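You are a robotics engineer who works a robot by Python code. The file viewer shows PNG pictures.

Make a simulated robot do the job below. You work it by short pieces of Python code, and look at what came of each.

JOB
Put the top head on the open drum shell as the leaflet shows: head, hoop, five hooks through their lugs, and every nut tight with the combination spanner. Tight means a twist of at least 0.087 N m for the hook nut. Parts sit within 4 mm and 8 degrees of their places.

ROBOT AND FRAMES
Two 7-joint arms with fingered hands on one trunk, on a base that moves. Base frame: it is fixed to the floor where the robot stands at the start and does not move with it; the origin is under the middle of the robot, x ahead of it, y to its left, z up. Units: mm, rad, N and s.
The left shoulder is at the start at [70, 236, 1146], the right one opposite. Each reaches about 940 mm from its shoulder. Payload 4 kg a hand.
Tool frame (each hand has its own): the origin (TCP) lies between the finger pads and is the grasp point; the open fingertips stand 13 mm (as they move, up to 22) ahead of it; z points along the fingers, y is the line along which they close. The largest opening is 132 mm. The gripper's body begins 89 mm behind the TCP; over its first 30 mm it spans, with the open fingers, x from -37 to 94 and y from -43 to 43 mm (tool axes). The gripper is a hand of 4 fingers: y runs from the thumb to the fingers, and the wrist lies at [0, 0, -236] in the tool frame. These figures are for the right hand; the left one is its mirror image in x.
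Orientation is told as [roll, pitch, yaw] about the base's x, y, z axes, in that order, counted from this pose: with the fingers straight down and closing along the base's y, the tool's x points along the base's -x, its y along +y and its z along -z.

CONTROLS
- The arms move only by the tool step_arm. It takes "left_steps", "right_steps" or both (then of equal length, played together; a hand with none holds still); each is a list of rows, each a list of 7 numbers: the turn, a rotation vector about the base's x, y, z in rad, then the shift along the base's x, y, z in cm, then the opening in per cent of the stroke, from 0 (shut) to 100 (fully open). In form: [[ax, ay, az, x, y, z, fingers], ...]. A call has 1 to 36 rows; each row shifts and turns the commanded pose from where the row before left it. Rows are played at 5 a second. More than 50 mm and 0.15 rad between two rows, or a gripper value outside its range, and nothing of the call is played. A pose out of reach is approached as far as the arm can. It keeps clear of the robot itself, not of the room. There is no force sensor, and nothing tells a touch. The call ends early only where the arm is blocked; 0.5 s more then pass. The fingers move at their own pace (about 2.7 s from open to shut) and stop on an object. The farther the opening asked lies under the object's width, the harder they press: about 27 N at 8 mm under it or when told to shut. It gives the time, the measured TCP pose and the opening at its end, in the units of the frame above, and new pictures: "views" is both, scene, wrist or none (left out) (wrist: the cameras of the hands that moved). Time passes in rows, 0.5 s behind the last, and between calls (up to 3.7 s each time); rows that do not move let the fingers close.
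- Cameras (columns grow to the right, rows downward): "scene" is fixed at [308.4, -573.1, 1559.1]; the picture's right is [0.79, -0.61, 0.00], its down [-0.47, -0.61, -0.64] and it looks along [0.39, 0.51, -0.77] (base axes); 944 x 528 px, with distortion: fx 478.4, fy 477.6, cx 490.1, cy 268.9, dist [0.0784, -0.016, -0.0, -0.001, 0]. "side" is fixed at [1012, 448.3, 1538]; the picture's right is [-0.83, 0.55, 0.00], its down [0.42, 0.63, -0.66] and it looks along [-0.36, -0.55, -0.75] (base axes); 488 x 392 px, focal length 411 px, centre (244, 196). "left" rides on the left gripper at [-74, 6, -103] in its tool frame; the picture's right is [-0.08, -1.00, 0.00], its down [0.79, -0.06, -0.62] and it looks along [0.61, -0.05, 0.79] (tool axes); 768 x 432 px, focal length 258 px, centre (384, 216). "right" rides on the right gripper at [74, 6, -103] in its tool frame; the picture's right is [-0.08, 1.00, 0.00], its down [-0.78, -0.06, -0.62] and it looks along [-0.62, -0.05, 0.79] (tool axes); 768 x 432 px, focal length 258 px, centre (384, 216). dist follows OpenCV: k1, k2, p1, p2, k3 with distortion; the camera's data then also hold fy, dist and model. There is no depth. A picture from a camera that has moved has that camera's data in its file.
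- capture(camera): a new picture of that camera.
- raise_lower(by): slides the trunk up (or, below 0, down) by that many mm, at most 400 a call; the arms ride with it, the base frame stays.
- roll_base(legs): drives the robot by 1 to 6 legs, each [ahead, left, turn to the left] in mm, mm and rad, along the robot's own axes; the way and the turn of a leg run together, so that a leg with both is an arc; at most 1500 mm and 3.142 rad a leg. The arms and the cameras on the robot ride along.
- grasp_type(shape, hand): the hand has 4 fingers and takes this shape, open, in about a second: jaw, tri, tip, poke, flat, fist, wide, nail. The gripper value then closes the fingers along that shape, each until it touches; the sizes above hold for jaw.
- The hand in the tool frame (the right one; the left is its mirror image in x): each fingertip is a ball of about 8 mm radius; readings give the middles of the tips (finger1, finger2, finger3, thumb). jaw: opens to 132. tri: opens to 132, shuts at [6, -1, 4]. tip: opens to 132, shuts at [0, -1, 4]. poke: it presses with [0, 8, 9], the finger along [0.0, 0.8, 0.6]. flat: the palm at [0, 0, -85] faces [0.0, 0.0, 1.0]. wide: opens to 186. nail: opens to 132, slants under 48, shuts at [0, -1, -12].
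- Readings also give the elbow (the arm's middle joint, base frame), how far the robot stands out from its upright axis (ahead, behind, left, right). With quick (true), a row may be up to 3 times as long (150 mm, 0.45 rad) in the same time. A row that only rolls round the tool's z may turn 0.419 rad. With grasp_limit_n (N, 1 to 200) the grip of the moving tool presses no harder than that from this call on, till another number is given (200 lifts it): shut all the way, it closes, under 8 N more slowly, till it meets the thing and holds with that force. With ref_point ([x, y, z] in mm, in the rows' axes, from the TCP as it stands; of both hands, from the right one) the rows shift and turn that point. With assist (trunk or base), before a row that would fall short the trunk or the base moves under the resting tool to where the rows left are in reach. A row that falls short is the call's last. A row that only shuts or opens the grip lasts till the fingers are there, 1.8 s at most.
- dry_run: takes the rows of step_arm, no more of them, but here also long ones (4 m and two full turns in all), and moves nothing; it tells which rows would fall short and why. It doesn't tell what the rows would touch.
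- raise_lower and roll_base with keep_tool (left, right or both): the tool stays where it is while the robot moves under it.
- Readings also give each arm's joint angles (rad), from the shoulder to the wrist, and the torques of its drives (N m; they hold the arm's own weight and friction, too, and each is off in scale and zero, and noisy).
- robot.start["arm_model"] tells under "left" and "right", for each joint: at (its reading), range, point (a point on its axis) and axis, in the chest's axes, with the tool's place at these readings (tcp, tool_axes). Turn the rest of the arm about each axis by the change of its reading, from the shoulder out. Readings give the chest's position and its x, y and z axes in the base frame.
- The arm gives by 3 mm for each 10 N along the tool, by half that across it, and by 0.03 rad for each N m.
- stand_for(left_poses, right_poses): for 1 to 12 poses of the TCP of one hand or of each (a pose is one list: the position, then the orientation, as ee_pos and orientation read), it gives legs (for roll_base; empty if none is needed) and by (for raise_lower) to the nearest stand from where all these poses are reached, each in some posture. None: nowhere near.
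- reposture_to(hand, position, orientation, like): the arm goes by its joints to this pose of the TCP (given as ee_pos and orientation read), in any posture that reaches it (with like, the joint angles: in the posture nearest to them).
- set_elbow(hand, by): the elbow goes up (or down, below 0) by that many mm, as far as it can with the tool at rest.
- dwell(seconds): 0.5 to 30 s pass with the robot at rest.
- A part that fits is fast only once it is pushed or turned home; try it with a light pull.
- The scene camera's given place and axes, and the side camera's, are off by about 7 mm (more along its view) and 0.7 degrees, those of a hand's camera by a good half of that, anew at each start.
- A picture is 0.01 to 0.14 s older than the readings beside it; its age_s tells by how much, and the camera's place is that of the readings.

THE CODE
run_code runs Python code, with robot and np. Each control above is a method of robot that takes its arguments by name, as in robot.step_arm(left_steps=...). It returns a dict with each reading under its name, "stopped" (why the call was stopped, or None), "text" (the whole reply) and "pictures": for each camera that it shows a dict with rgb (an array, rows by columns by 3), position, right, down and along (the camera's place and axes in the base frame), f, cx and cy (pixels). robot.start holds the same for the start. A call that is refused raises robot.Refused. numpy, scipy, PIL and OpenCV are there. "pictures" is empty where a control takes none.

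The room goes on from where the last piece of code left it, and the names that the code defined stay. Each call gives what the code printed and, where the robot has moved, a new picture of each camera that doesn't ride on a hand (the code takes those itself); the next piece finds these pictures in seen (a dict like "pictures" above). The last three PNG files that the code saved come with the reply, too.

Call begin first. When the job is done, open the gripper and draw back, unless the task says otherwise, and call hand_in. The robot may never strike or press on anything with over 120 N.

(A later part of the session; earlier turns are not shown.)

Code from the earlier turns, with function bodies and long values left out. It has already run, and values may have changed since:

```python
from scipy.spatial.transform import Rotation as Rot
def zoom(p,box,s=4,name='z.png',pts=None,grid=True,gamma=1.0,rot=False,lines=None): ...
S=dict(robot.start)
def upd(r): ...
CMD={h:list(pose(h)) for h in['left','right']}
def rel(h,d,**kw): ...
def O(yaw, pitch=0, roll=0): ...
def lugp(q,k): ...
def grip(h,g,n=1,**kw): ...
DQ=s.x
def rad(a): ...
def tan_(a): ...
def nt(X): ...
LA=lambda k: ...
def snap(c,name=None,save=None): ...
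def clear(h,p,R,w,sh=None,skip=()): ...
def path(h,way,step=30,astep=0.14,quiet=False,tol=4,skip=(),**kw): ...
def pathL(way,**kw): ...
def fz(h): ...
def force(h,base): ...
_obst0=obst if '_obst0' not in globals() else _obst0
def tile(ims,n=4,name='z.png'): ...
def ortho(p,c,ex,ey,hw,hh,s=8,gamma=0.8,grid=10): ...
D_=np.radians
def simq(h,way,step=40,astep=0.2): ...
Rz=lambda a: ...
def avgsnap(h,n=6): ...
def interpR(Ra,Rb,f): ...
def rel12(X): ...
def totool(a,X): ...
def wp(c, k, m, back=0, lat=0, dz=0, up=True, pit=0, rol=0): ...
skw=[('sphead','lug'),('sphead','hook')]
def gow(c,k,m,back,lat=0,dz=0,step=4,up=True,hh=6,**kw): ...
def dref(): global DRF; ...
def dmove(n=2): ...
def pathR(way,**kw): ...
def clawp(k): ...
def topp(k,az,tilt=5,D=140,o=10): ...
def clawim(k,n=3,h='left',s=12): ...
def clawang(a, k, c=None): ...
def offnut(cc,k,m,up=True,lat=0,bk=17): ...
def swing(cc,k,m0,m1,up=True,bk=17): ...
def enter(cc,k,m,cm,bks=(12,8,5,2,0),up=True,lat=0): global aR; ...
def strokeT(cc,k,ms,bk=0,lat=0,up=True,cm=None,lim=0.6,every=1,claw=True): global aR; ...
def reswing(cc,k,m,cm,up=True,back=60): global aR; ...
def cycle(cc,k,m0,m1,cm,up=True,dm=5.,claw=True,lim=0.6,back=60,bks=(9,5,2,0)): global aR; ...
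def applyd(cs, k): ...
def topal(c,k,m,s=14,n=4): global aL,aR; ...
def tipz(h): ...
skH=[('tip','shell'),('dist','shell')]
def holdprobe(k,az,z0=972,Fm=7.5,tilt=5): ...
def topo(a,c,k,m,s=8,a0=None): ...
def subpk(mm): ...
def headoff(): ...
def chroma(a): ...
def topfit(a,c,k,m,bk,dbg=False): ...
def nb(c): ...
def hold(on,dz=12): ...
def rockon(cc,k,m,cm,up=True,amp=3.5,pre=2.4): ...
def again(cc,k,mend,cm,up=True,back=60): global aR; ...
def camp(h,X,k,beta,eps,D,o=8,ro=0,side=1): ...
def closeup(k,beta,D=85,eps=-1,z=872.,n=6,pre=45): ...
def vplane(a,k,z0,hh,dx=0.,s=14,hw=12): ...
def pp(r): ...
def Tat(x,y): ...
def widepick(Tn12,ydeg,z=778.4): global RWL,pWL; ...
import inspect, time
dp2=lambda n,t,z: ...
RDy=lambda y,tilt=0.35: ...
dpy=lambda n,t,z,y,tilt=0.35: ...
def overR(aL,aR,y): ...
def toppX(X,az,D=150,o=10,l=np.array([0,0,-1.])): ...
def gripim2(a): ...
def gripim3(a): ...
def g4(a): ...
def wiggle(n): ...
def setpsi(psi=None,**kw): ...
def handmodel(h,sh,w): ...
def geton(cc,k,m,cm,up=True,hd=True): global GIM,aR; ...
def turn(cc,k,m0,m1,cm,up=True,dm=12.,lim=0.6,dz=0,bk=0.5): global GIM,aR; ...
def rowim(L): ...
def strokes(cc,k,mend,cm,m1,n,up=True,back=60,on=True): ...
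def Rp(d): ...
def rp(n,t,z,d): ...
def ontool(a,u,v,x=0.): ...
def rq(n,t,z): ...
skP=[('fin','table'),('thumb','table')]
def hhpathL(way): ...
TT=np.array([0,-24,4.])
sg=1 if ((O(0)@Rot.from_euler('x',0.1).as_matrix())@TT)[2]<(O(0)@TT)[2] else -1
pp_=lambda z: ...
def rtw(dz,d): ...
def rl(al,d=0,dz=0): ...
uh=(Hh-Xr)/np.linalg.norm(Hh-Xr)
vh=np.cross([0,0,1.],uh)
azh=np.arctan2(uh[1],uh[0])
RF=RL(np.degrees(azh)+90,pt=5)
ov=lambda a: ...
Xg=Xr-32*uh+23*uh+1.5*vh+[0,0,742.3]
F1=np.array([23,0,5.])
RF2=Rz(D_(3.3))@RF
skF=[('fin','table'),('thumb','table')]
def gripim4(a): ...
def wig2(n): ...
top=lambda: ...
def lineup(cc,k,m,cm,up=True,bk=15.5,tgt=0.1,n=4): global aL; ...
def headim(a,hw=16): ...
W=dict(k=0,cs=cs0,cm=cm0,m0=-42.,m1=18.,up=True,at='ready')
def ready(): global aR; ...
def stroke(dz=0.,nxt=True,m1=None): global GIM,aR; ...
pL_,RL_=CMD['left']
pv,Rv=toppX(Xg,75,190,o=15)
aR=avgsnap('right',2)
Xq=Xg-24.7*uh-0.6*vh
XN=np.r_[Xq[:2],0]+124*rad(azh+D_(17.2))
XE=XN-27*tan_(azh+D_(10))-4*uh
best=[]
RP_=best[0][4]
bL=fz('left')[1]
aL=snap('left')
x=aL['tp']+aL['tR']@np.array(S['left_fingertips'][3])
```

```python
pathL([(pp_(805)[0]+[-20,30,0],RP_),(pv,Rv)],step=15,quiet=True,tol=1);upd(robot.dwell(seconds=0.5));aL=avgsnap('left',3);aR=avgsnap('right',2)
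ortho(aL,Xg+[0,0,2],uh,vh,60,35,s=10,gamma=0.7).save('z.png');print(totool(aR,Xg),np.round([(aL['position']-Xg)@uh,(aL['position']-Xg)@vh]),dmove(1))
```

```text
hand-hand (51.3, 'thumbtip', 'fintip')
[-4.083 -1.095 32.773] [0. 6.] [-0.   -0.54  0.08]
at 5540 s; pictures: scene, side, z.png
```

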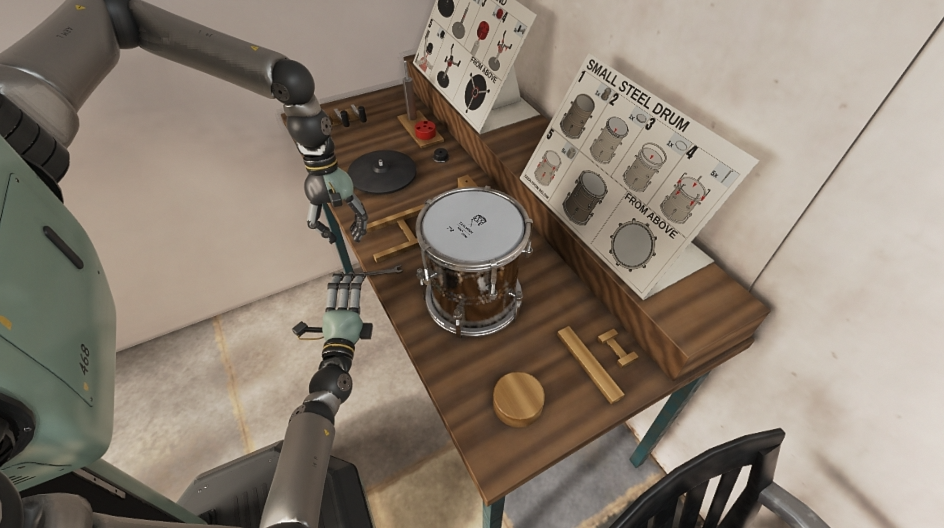

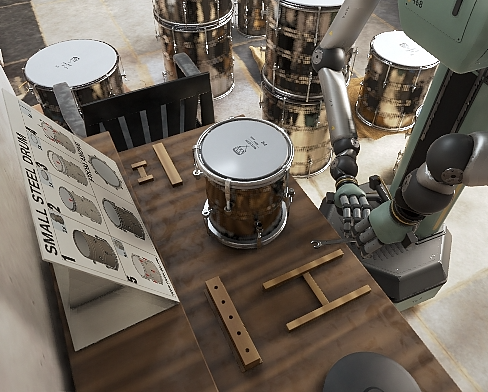

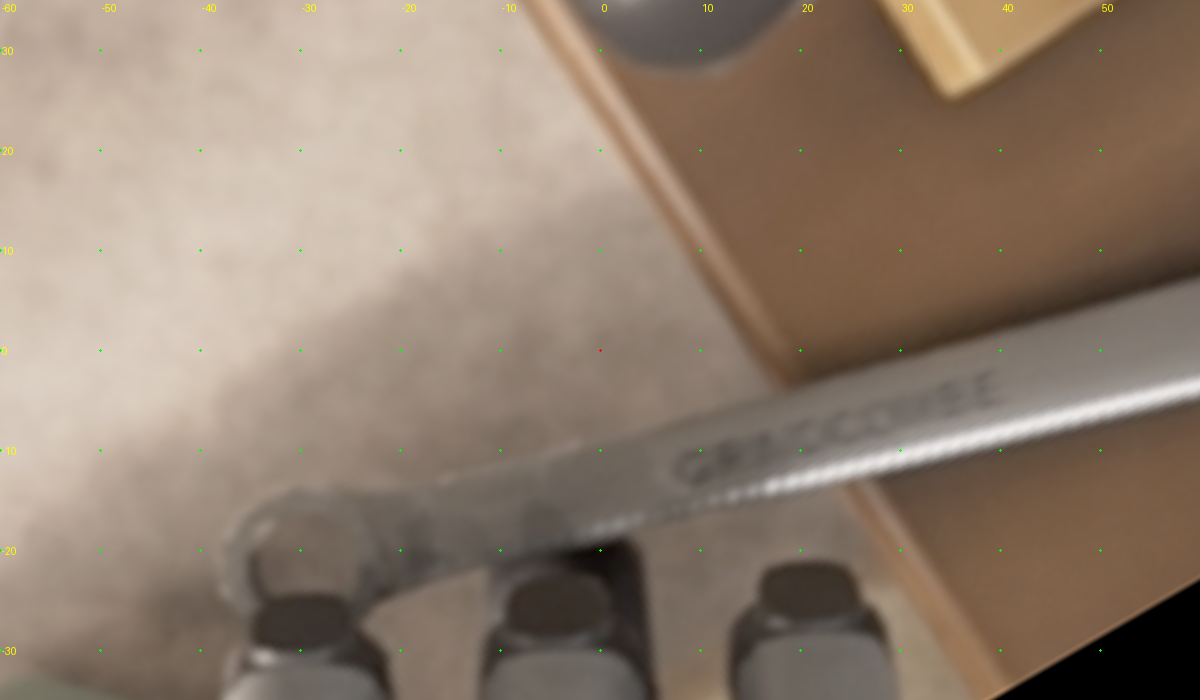

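```python
p0_=CMD['right'][0].copy();q0=p0_-13*vh;q1=q0-49*uh+[0,0,-17.0];q2=q1+(13+2.8)*vh
pathR([(q0,RF2),(q0-49*uh,RF2),(q1,RF2)],step=12,quiet=True,skip=skF,tol=2,hh=5)
pathR([(q2,RF2)],step=1.6,quiet=True,skip=skF,tol=2,hh=5);a=snap('right');zoom(a,(340,120,460,340),4,None,gamma=0.7).rotate(90,expand=True).save('y.png')
pathR([(q1,RF2),(q0-49*uh,RF2),(q0,RF2)],step=10,quiet=True,skip=skF,tol=2,hh=5);upd(robot.dwell(seconds=0.5));aL=avgsnap('left',3);aR=avgsnap('right',2)
ortho(aL,Xg+[0,0,2]-15*vh,uh,vh,60,35,s=10,gamma=0.7).save('z.png');print(totool(aR,Xg),np.round([(aL['position']-Xg)@uh,(aL['position']-Xg)@vh]))
```

```text
[-4.929 -2.12  46.638] [0. 6.]
at 5547 s; pictures: scene, side, y.png, z.png
```

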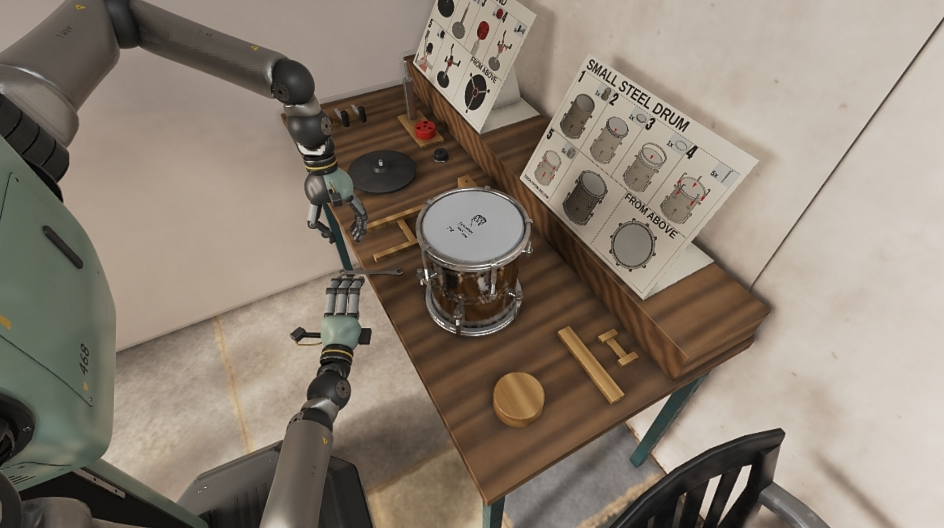

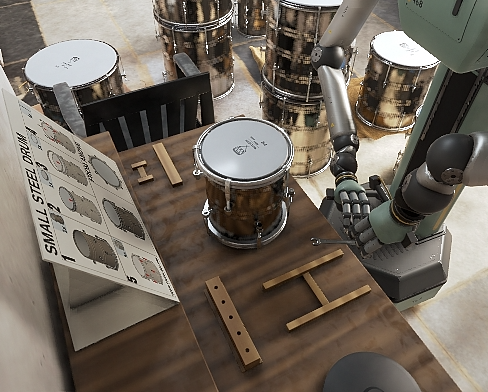

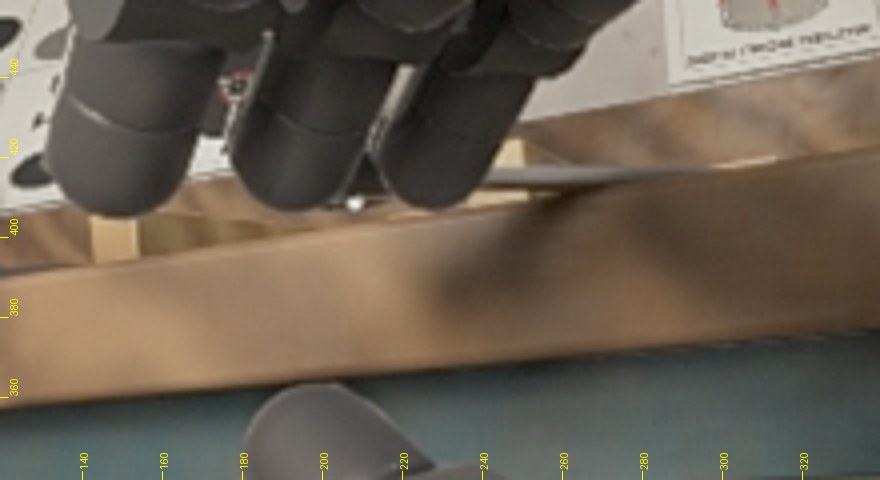

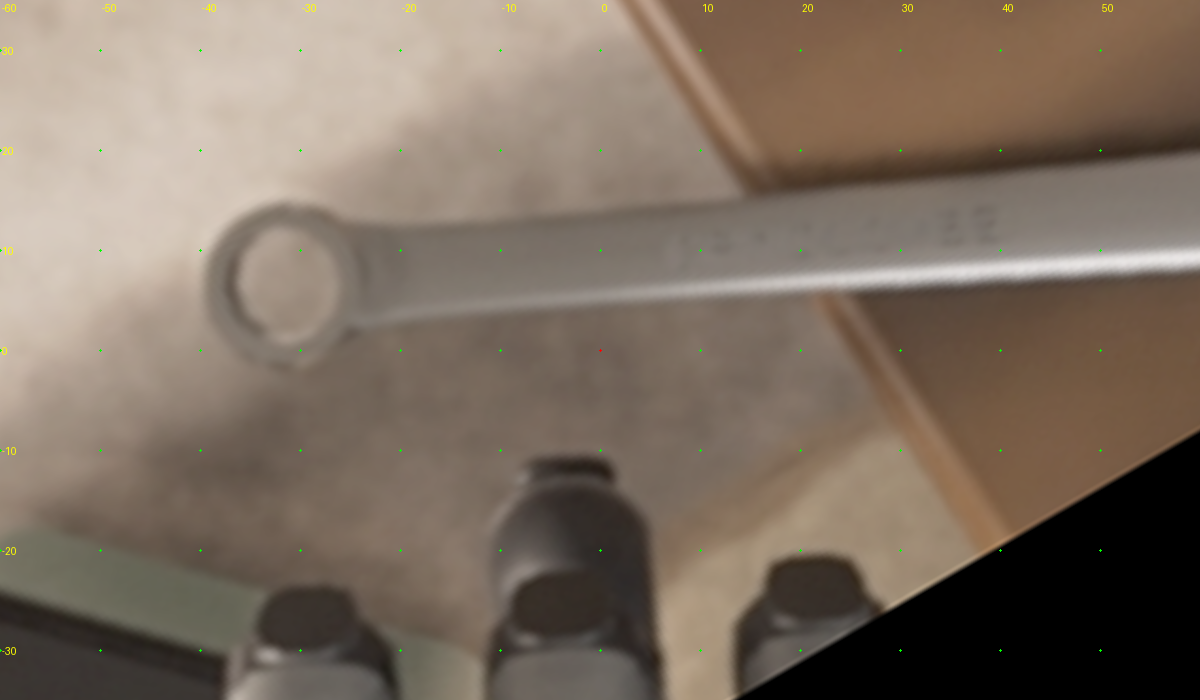

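```python
pf=CMD['right'][0]+RF2@F1-4.7*uh+35.2*vh+[0,0,1.0];RF2=Rz(D_(7.3))@RF
print(clear('right',pf-RF2@F1,RF2,14,skip=skF))
pathR([(pf-RF2@F1-12*vh,RF2),(pf-RF2@F1,RF2)],step=6,quiet=True,skip=skF,tol=0,hh=5);grip('right',7,3,grasp_limit_n=9);aL=avgsnap('left',2);aR=avgsnap('right',2)
tile([ortho(aL,Xg+[0,0,2]-7*vh,uh,vh,50,16,s=11,gamma=0.7),gripim4(aR)],1,'y.png')
grip('right',0,5,grasp_limit_n=9);pathR([(pf-RF2@F1+[0,0,12],RF2)],step=4,quiet=True,skip=skF,tol=0,hh=5);pT=CMD['right'][0].copy()
ims=[gripim4(snap('right'))];print(S['right_fingertips'])
for i in range(3):rel('left',[0,0,2*(-1)**i],quiet=True)
ims.append(gripim4(snap('right')));print(S['right_fingertips']);tile(ims,1)
```

```text
(13.4, 'box', 'table')
[[22.2, 7.8, 5.8], [-0.1, 8.1, 5.4], [-22.7, 7.8, 4.8], [0.4, -8.6, 4.0]]
[[22.2, 7.8, 5.8], [-0.1, 8.1, 5.4], [-22.7, 7.8, 4.8], [0.4, -8.6, 4.0]]
at 5555 s; pictures: scene, side, y.png, z.png
```

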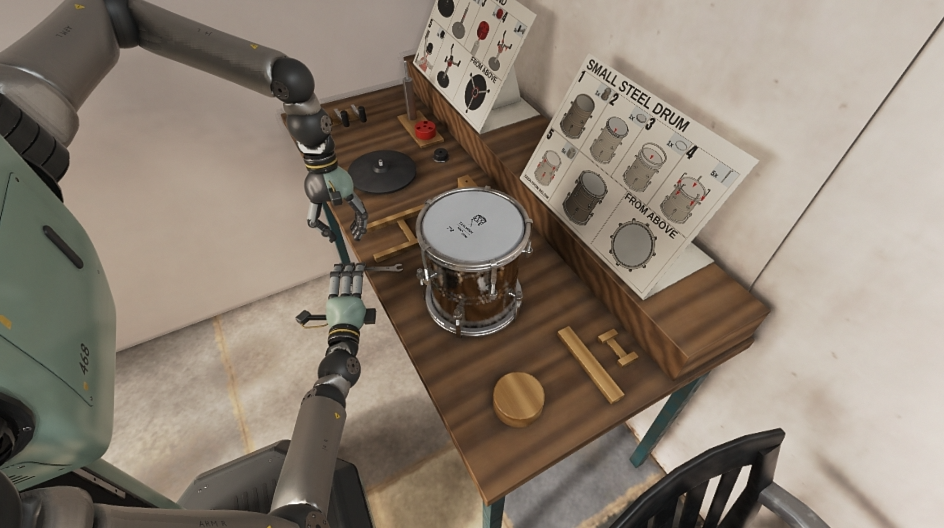

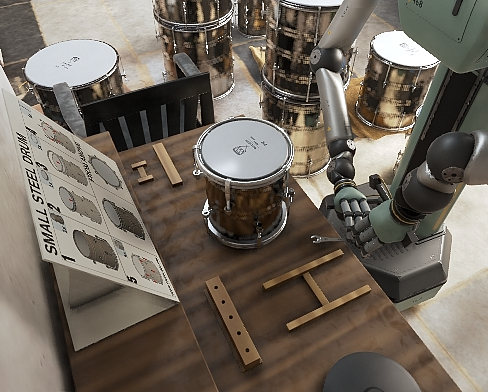

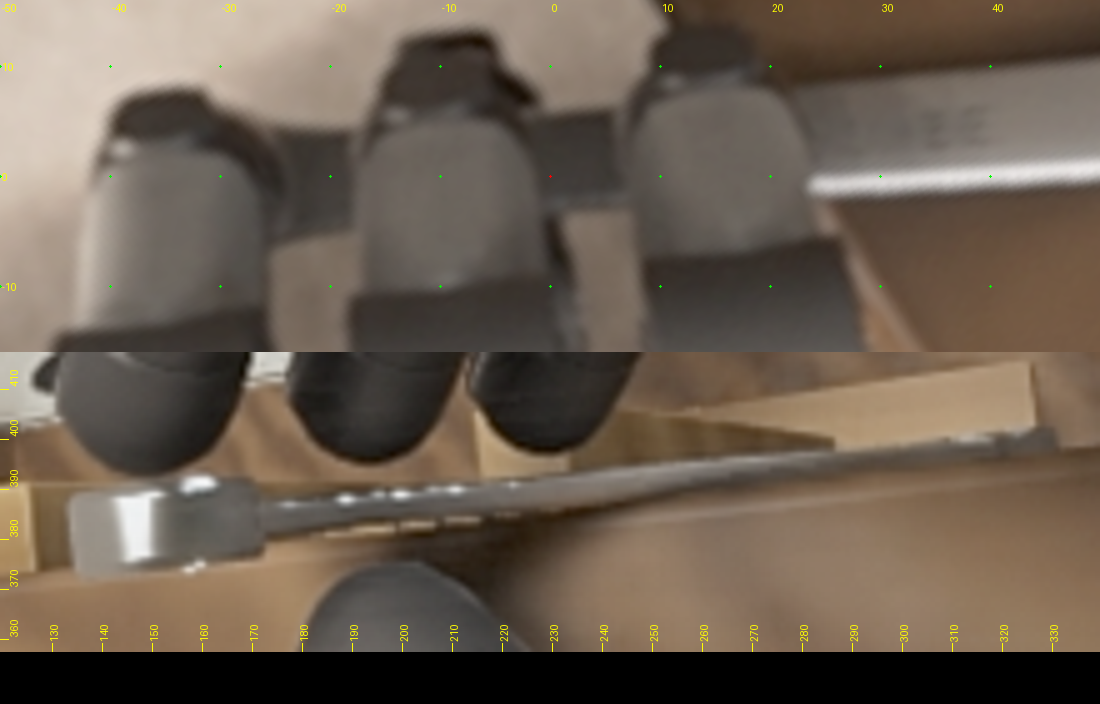

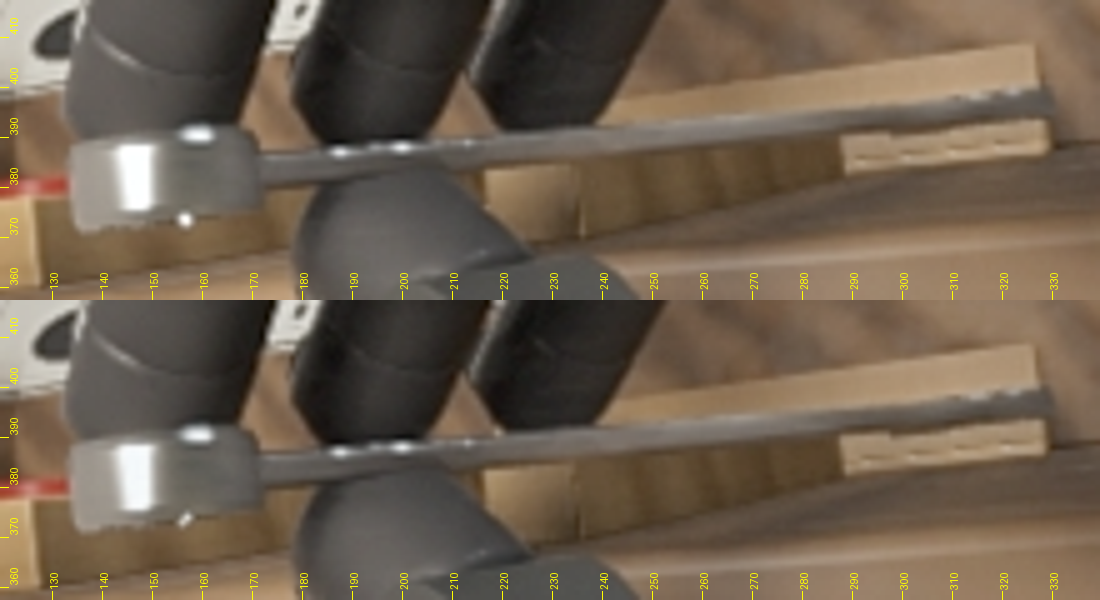

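```python
pathR([(pT+8*uh+[0,0,-4],RF2)],step=4,quiet=True,skip=skF,tol=0,hh=5);pT=CMD['right'][0].copy()
pt_,Rt_=topp(0,0,5,140);pv_,Rv_=CMD['left']
pathL([(pv_+[0,30,150],Rv_),(pt_+[-20,60,90],interpR(Rv_,Rt_,0.7)),(pt_+[0,0,10],Rt_)],step=45,quiet=True);ims=[gripim4(snap('right'))];print(S['right_fingertips'])
grip('left',0,3,grasp_limit_n=8);rel('left',[0,0,1],quiet=True);rel('left',[0,0,-1],quiet=True);ims.append(gripim4(snap('right')));print('left shut',S['right_fingertips'],S['left_fingertips'])
hold(True);ims.append(gripim4(snap('right')));print('touch',S['right_fingertips'],S['left_fingertips'])
hold(False);ims.append(gripim4(snap('right')));print('off',S['right_fingertips'],S['left_fingertips']);tile(ims,1)
```

```text
hand-hand (80.3, 'fintip', 'findist')
[[22.2, 7.8, 5.8], [-0.1, 8.1, 5.4], [-22.7, 7.8, 4.8], [0.4, -8.6, 4.0]]
left shut [[22.2, 7.8, 5.8], [-0.1, 8.1, 5.4], [-22.7, 7.8, 4.8], [0.4, -8.6, 4.0]] [[-22.7, 0.1, 3.0], [-0.3, 7.4, 4.2], [22.4, -0.1, 2.9], [0.2, -4.2, 2.0]]
touch [[23.4, 4.9, 3.3], [-0.2, 6.3, 5.3], [-22.6, 5.3, 3.7], [0.6, -4.4, 2.7]] [[-22.7, 0.1, 3.0], [-0.3, 7.4, 4.2], [23.8, -1.5, 2.6], [-0.5, -1.7, 0.9]]
off [[23.4, 4.9, 3.3], [-0.2, 6.3, 5.3], [-22.8, 4.1, 5.1], [-0.2, -4.0, 2.3]] [[-22.7, 0.1, 3.0], [-0.3, 7.4, 4.2], [23.7, 0.2, 3.3], [-0.5, -1.7, 0.9]]
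at 5567 s; pictures: scene, side, z.png
```

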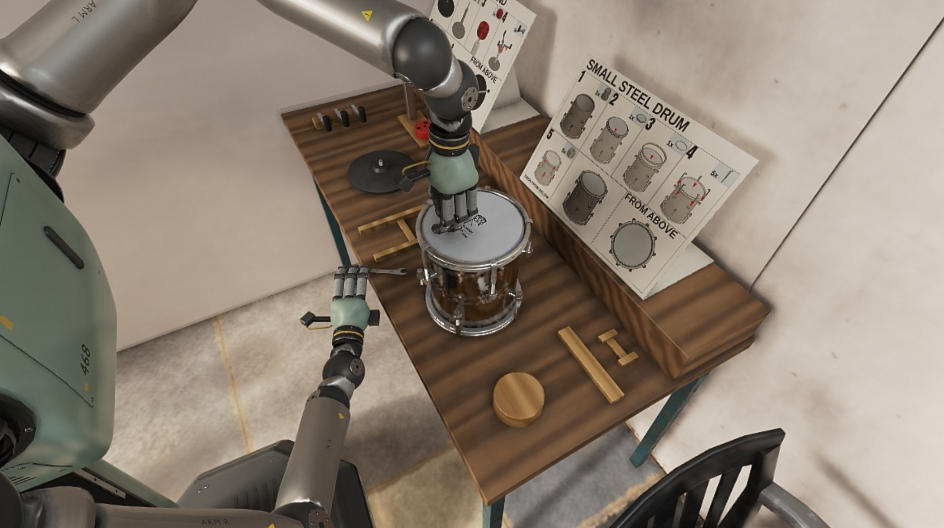

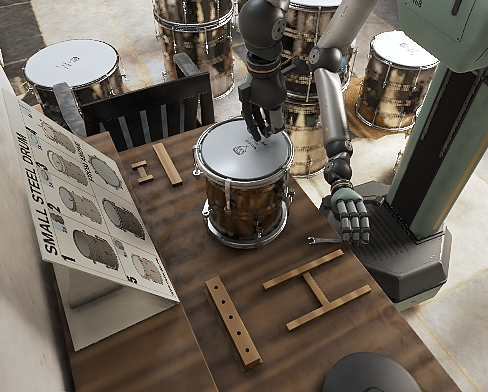

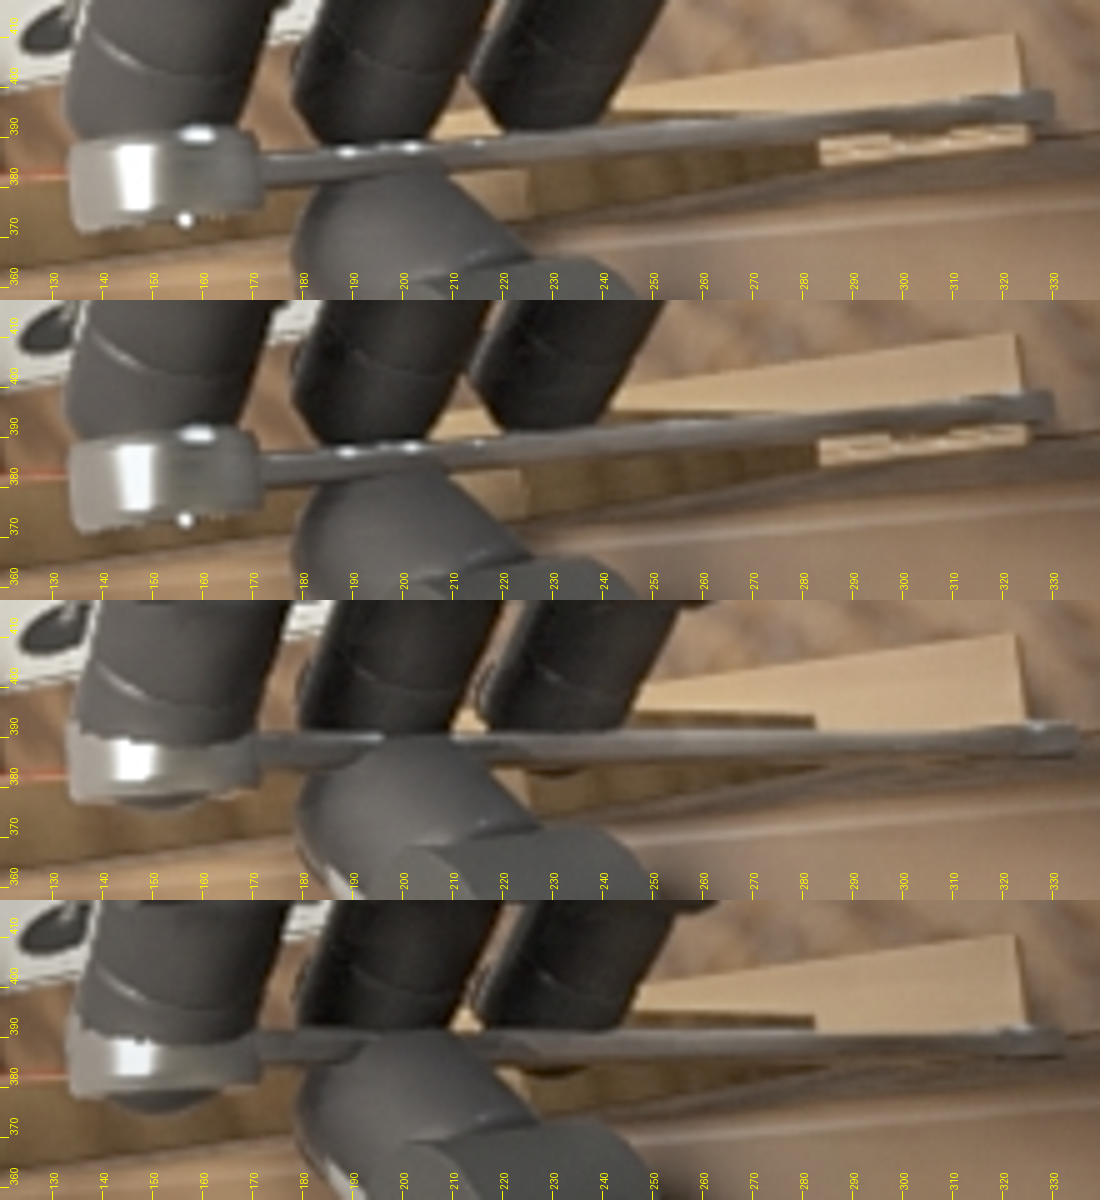

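```python
path('left',[(pt_+[0,0,10],Rt_)],step=10,quiet=True,skip=skH,tol=0)
pathR([(pT+[0,0,-8.5],RF2)],step=3,quiet=True,skip=skF,tol=0,hh=5);ims=[gripim4(snap('right'))];print(S['right_fingertips'])
grip('right',7,3,grasp_limit_n=9);ims.append(gripim4(snap('right')));print(S['right_fingertips'])
grip('left',12,2,grasp_limit_n=200)
pathL([(pt_+[-20,60,90],interpR(Rv_,Rt_,0.7)),(pv_+[0,30,150],Rv_),(pv_,Rv_)],step=45,quiet=True);upd(robot.dwell(seconds=0.5));aL=avgsnap('left',2);aR=avgsnap('right',2)
ims.append(ortho(aL,aR['tp']+aR['tR']@np.array([-10,0,4.5]),-aR['tR'][:,0],aR['tR'][:,2],50,14,s=11,gamma=0.7));tile(ims,1)
```

```text
[[23.0, 4.2, 4.4], [-0.2, 5.2, 5.2], [-22.7, 5.0, 4.7], [0.2, -4.8, 3.0]]
[[23.5, 12.2, 5.0], [0.6, 11.9, 4.9], [-22.4, 12.0, 5.1], [0.2, -14.1, 2.4]]
hand-hand (50.4, 'fintip', 'findist')
at 5575 s; pictures: scene, side, z.png
```

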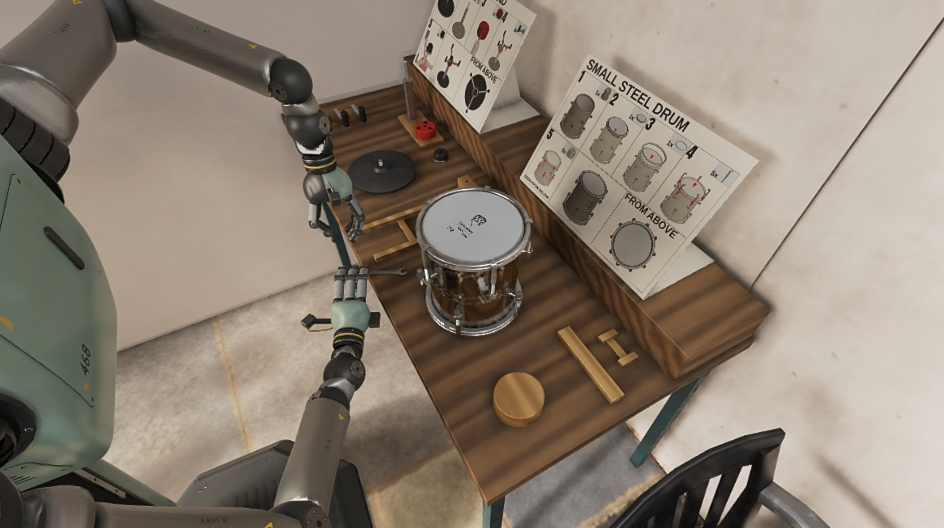

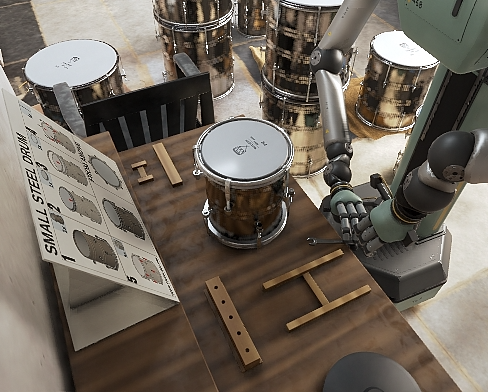

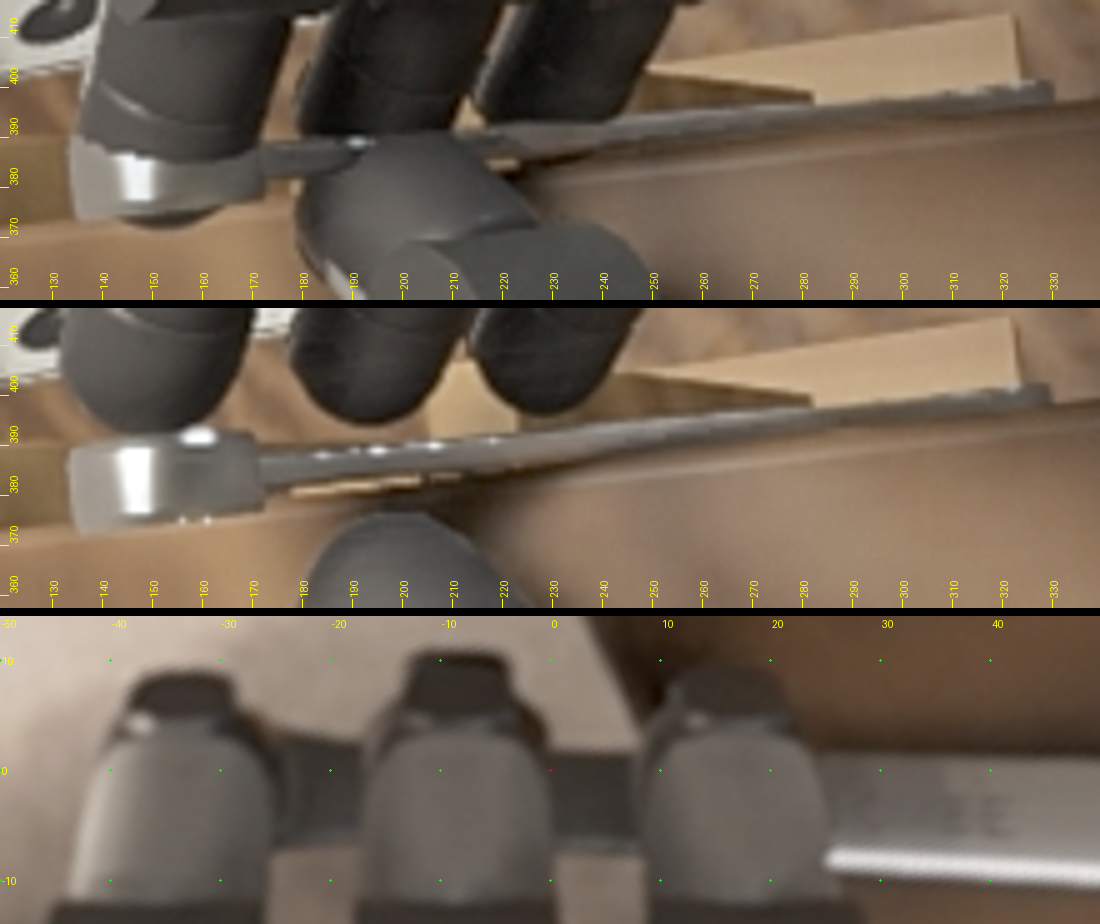

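```python
PARK=(CMD['right'][0]-0.7*RF2[:,2]+[0,0,0.5],RF2.copy());pathR([PARK],step=3,quiet=True,skip=skF,tol=0,hh=5)
grip('right',0,5,grasp_limit_n=9);pathR([(PARK[0]+[0,0,12],RF2)],step=4,quiet=True,skip=skF,tol=0,hh=5);print(S['right_fingertips']);aR=avgsnap('right',2);i0=gripim4(aR);HOLD=True
def hold(on,dz=12):pass
def camtop(k,az=0,dz=6):
    p,R=topp(k,az,5,140);return p+[0,0,dz],R
print(clear('left',*camtop(0),16))
pathL([(pv_+[0,30,150],Rv_),(pt_+[-20,60,90],interpR(Rv_,Rt_,0.7)),camtop(0)],step=45,quiet=True,tol=8)
applyd([],0) if dmove(2) is not None else 0
W.update(cs=np.r_[lugp(DQ,0)[:2],876.1]+[-1.2,-2.3,0],cm=np.r_[lugp(DQ,0)[:2],875.7],m0=-42.)
pathR([(PARK[0]+[-15,0,70],RF2),wp(W['cs'],0,-35,45),wp(W['cs'],0,-42,18)],step=25,quiet=True,skip=skw+skF,tol=2)
ROWS=[rowim(ready()+[clawim(0,1,s=8)[1]]),i0];tile(ROWS,1);print(S['right_fingertips'])
```

```text
[[22.8, 7.7, 5.1], [-0.7, 7.1, 4.6], [-22.0, 7.3, 5.0], [0.4, -9.4, 4.2]]
(22.2, 'fintip', 'shell')
hand-hand (77.1, 'fintip', 'findist')
top [ 2.79 18.03]; top [ 0.33 16.04]; [[23.6, 6.8, 6.1], [-0.7, 7.1, 4.6], [-23.6, 7.3, 6.3], [0.4, -9.4, 4.2]]
at 5586 s; pictures: scene, side, z.png
```

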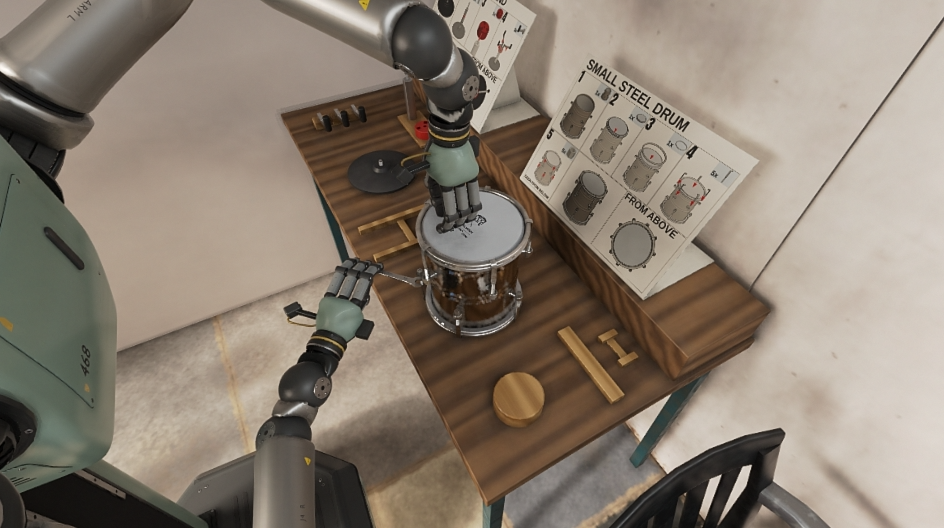

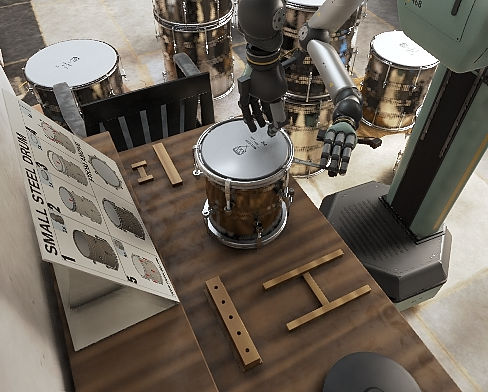

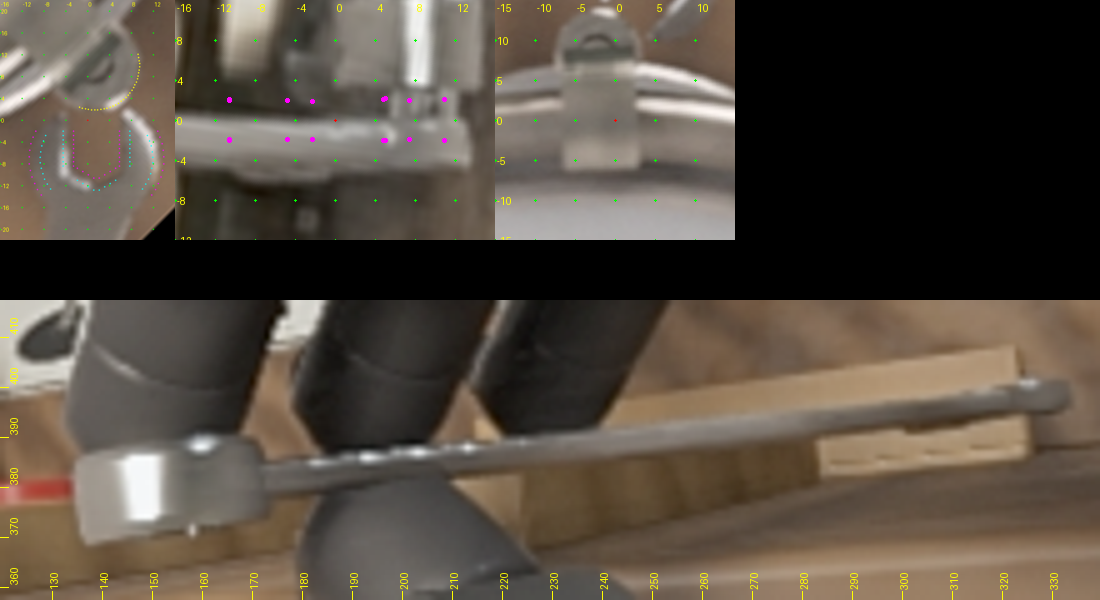

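```python
setpsi(-3.8,pitch=-0.45);W['cs']=W['cs']+[0,0,-2.0]+2.5*tan_(LA(0)+D_(-42))
def rockon(cc,k,m,cm,up=True,amp=2.5):
    # the drum is free: rock the jaw on, and see from the drum's shift whether it jammed
    A=LA(k)+D_(m);d0=DRF['x'].copy();go=lambda L:pathR([wp(cc,k,m+a_,b_,up=up) for a_,b_ in L],step=3,astep=0.06,quiet=True,skip=skw,tol=2,hh=6)
    def zig(a0,b0,b1,n,am):
        L=[];cur=a0
        for i in range(n):
            nx=am if cur<0 else -am;ns=max(2,int(abs(nx-cur)/1.3))
            L+=[(cur+(nx-cur)*f,b0+(b1-b0)*(i+f)/n) for f in np.linspace(0,1,ns+1)[1:]];cur=nx
        return L,cur
    def shift():
        dmove(1);x=DRF['x']-d0;v=np.r_[x[:2],0]+x[2]/100*106.2*tan_(LA(k));return -v@rad(A),v@tan_(A)
    L,cur=zig(-amp,9.5,5,3,amp);go([(-amp,13),(-amp,11),(-amp,9.5)]+L);s1=shift()
    if s1[0]>1.2:
        L,cur=zig(cur,5,3,4,amp+3);go(L);s2=shift();print('wider',np.round(s1,1),np.round(s2,1))
        if s2[0]>s1[0]+1.3:return False
        s1=s2;b=3
    else:b=5
    L,cur=zig(cur,b,0.8-max(s1[0],0),3,1.0);go(L+[(1,0.5-max(s1[0],0))]);s3=shift();print('rock: drum gave',np.round(s1,1),np.round(s3,1))
    if abs(s3[0])+abs(s3[1])>0.6:W['cs'],W['cm']=applyd([W['cs'],W['cm']],k)
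    return s3[0]-s1[0]<2.2
t0=time.time();ROWS=[rowim(ready())];print(stroke(),S['right_fingertips'],time.time()-t0)
```

```text
top [-0.52 16.03]; rock: drum gave [-0.1 -0.1] [-0.1 -0.1]
18.0 m 17.9 back 1.9 lat 0.8 dz -2.4 drum [-0.02  0.07 -0.  ] claw [6.5, -2.1] [[-0.1, 7.4, 6.2], [0.4, -9.4, 4.2]]
top [ 1.25 16.25]; top [ 0.25 15.54]; on [[23.1, 7.5, 4.7], [0.4, 7.8, 5.1], [-23.6, 7.3, 6.3], [0.4, -9.4, 4.2]] 100.07914280891418
at 5604 s; pictures: scene, side, z.png
```

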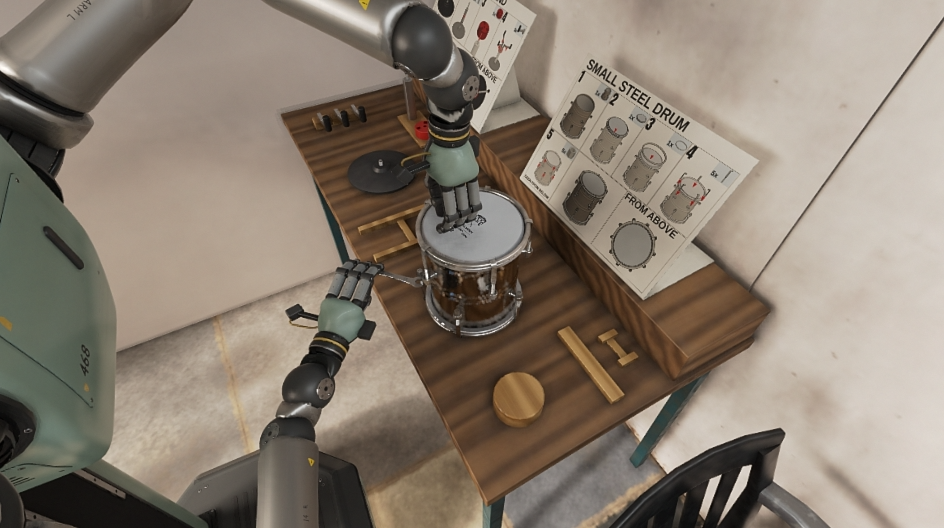

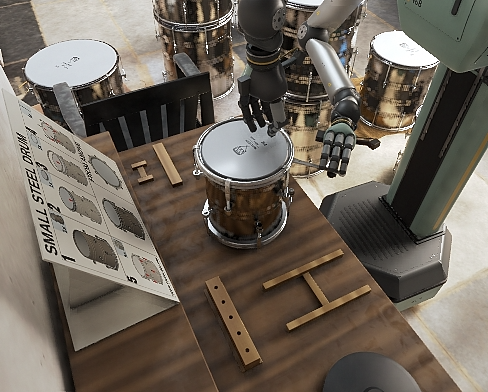

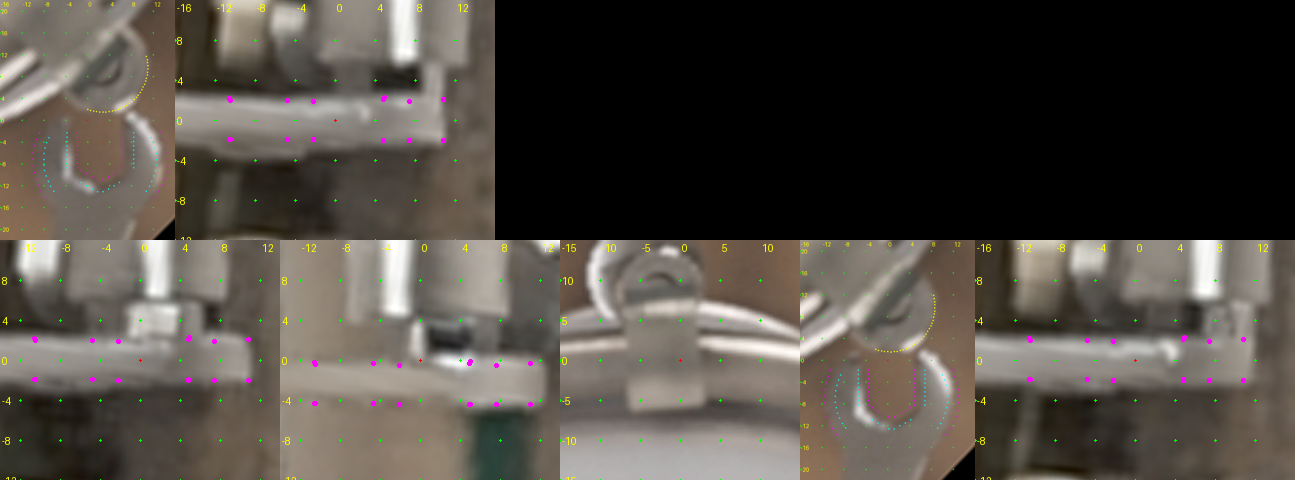

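```python
def many(n,dz=0.):
    global ROWS
    ROWS=[];t0=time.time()
    for i in range(n):
        st=stroke(dz if i==0 else 0)
        if st!='on':break
        W['n']=W.get('n',0)+1
    print(st,'strokes',W.get('n'),round(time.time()-t0),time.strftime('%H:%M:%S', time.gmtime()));return st
W['n']=6;many(3,0.6)
```

```text
rock: drum gave [-0.1  0.1] [-0.   0.2]
DRUM MOVES [(-6, [-0.05, -0.48, 0.42]), (6, [-0.04, -0.49, 0.4]), (18, [0.71, -0.88, 0.84])]
18.0 m 18.0 back 1.8 lat 0.2 dz -1.1 drum [ 0.71 -0.88  0.84] claw [5.5, -5.4] [[0.1, 7.0, 5.8], [0.4, -9.4, 4.2]]
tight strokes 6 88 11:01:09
at 5618 s; pictures: scene, side, z.png
```

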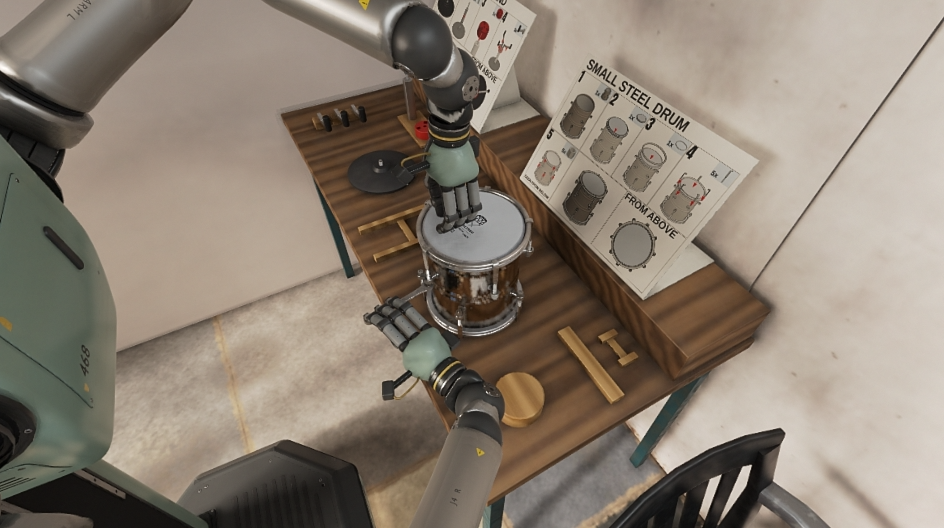

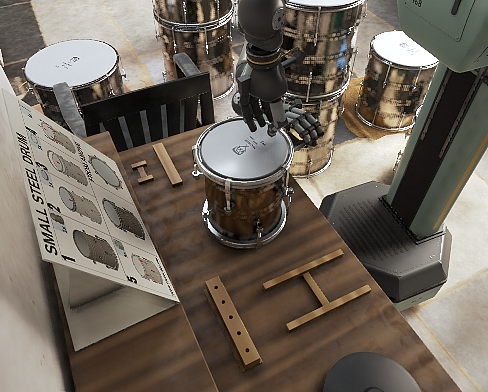

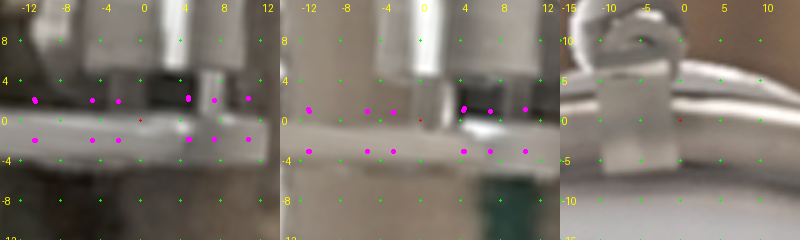

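```python
ims=[gripim4(avgsnap('right',2))];W['cs'],W['cm']=applyd([W['cs'],W['cm']],0)
for m in(18,21,24,27,30):
    gow(W['cs'],0,m,0.5,step=3);print(m,dmove(1))
W['m']=30.;aR=avgsnap('right',2);ims.append(gripim4(aR));a,ci=clawim(0,1,s=8);print(clawang(a,0),S['right_fingertips']);ims.append(rowim([headim(aR),ci]));tile(ims,1)
```

```text
18 [ 0.02 -0.    0.  ]
21 [ 1.06 -0.22  0.46]
24 [ 1.04 -0.26  0.44]
27 [ 1.64 -0.41  0.73]
30 [ 3.17 -0.89  1.51]
(np.float64(9.5), np.float64(-7.4)) [[23.3, 7.4, 4.8], [0.4, 7.2, 4.9], [-22.3, 6.8, 4.9], [0.4, -9.4, 4.2]]
at 5622 s; pictures: scene, side, z.png
```

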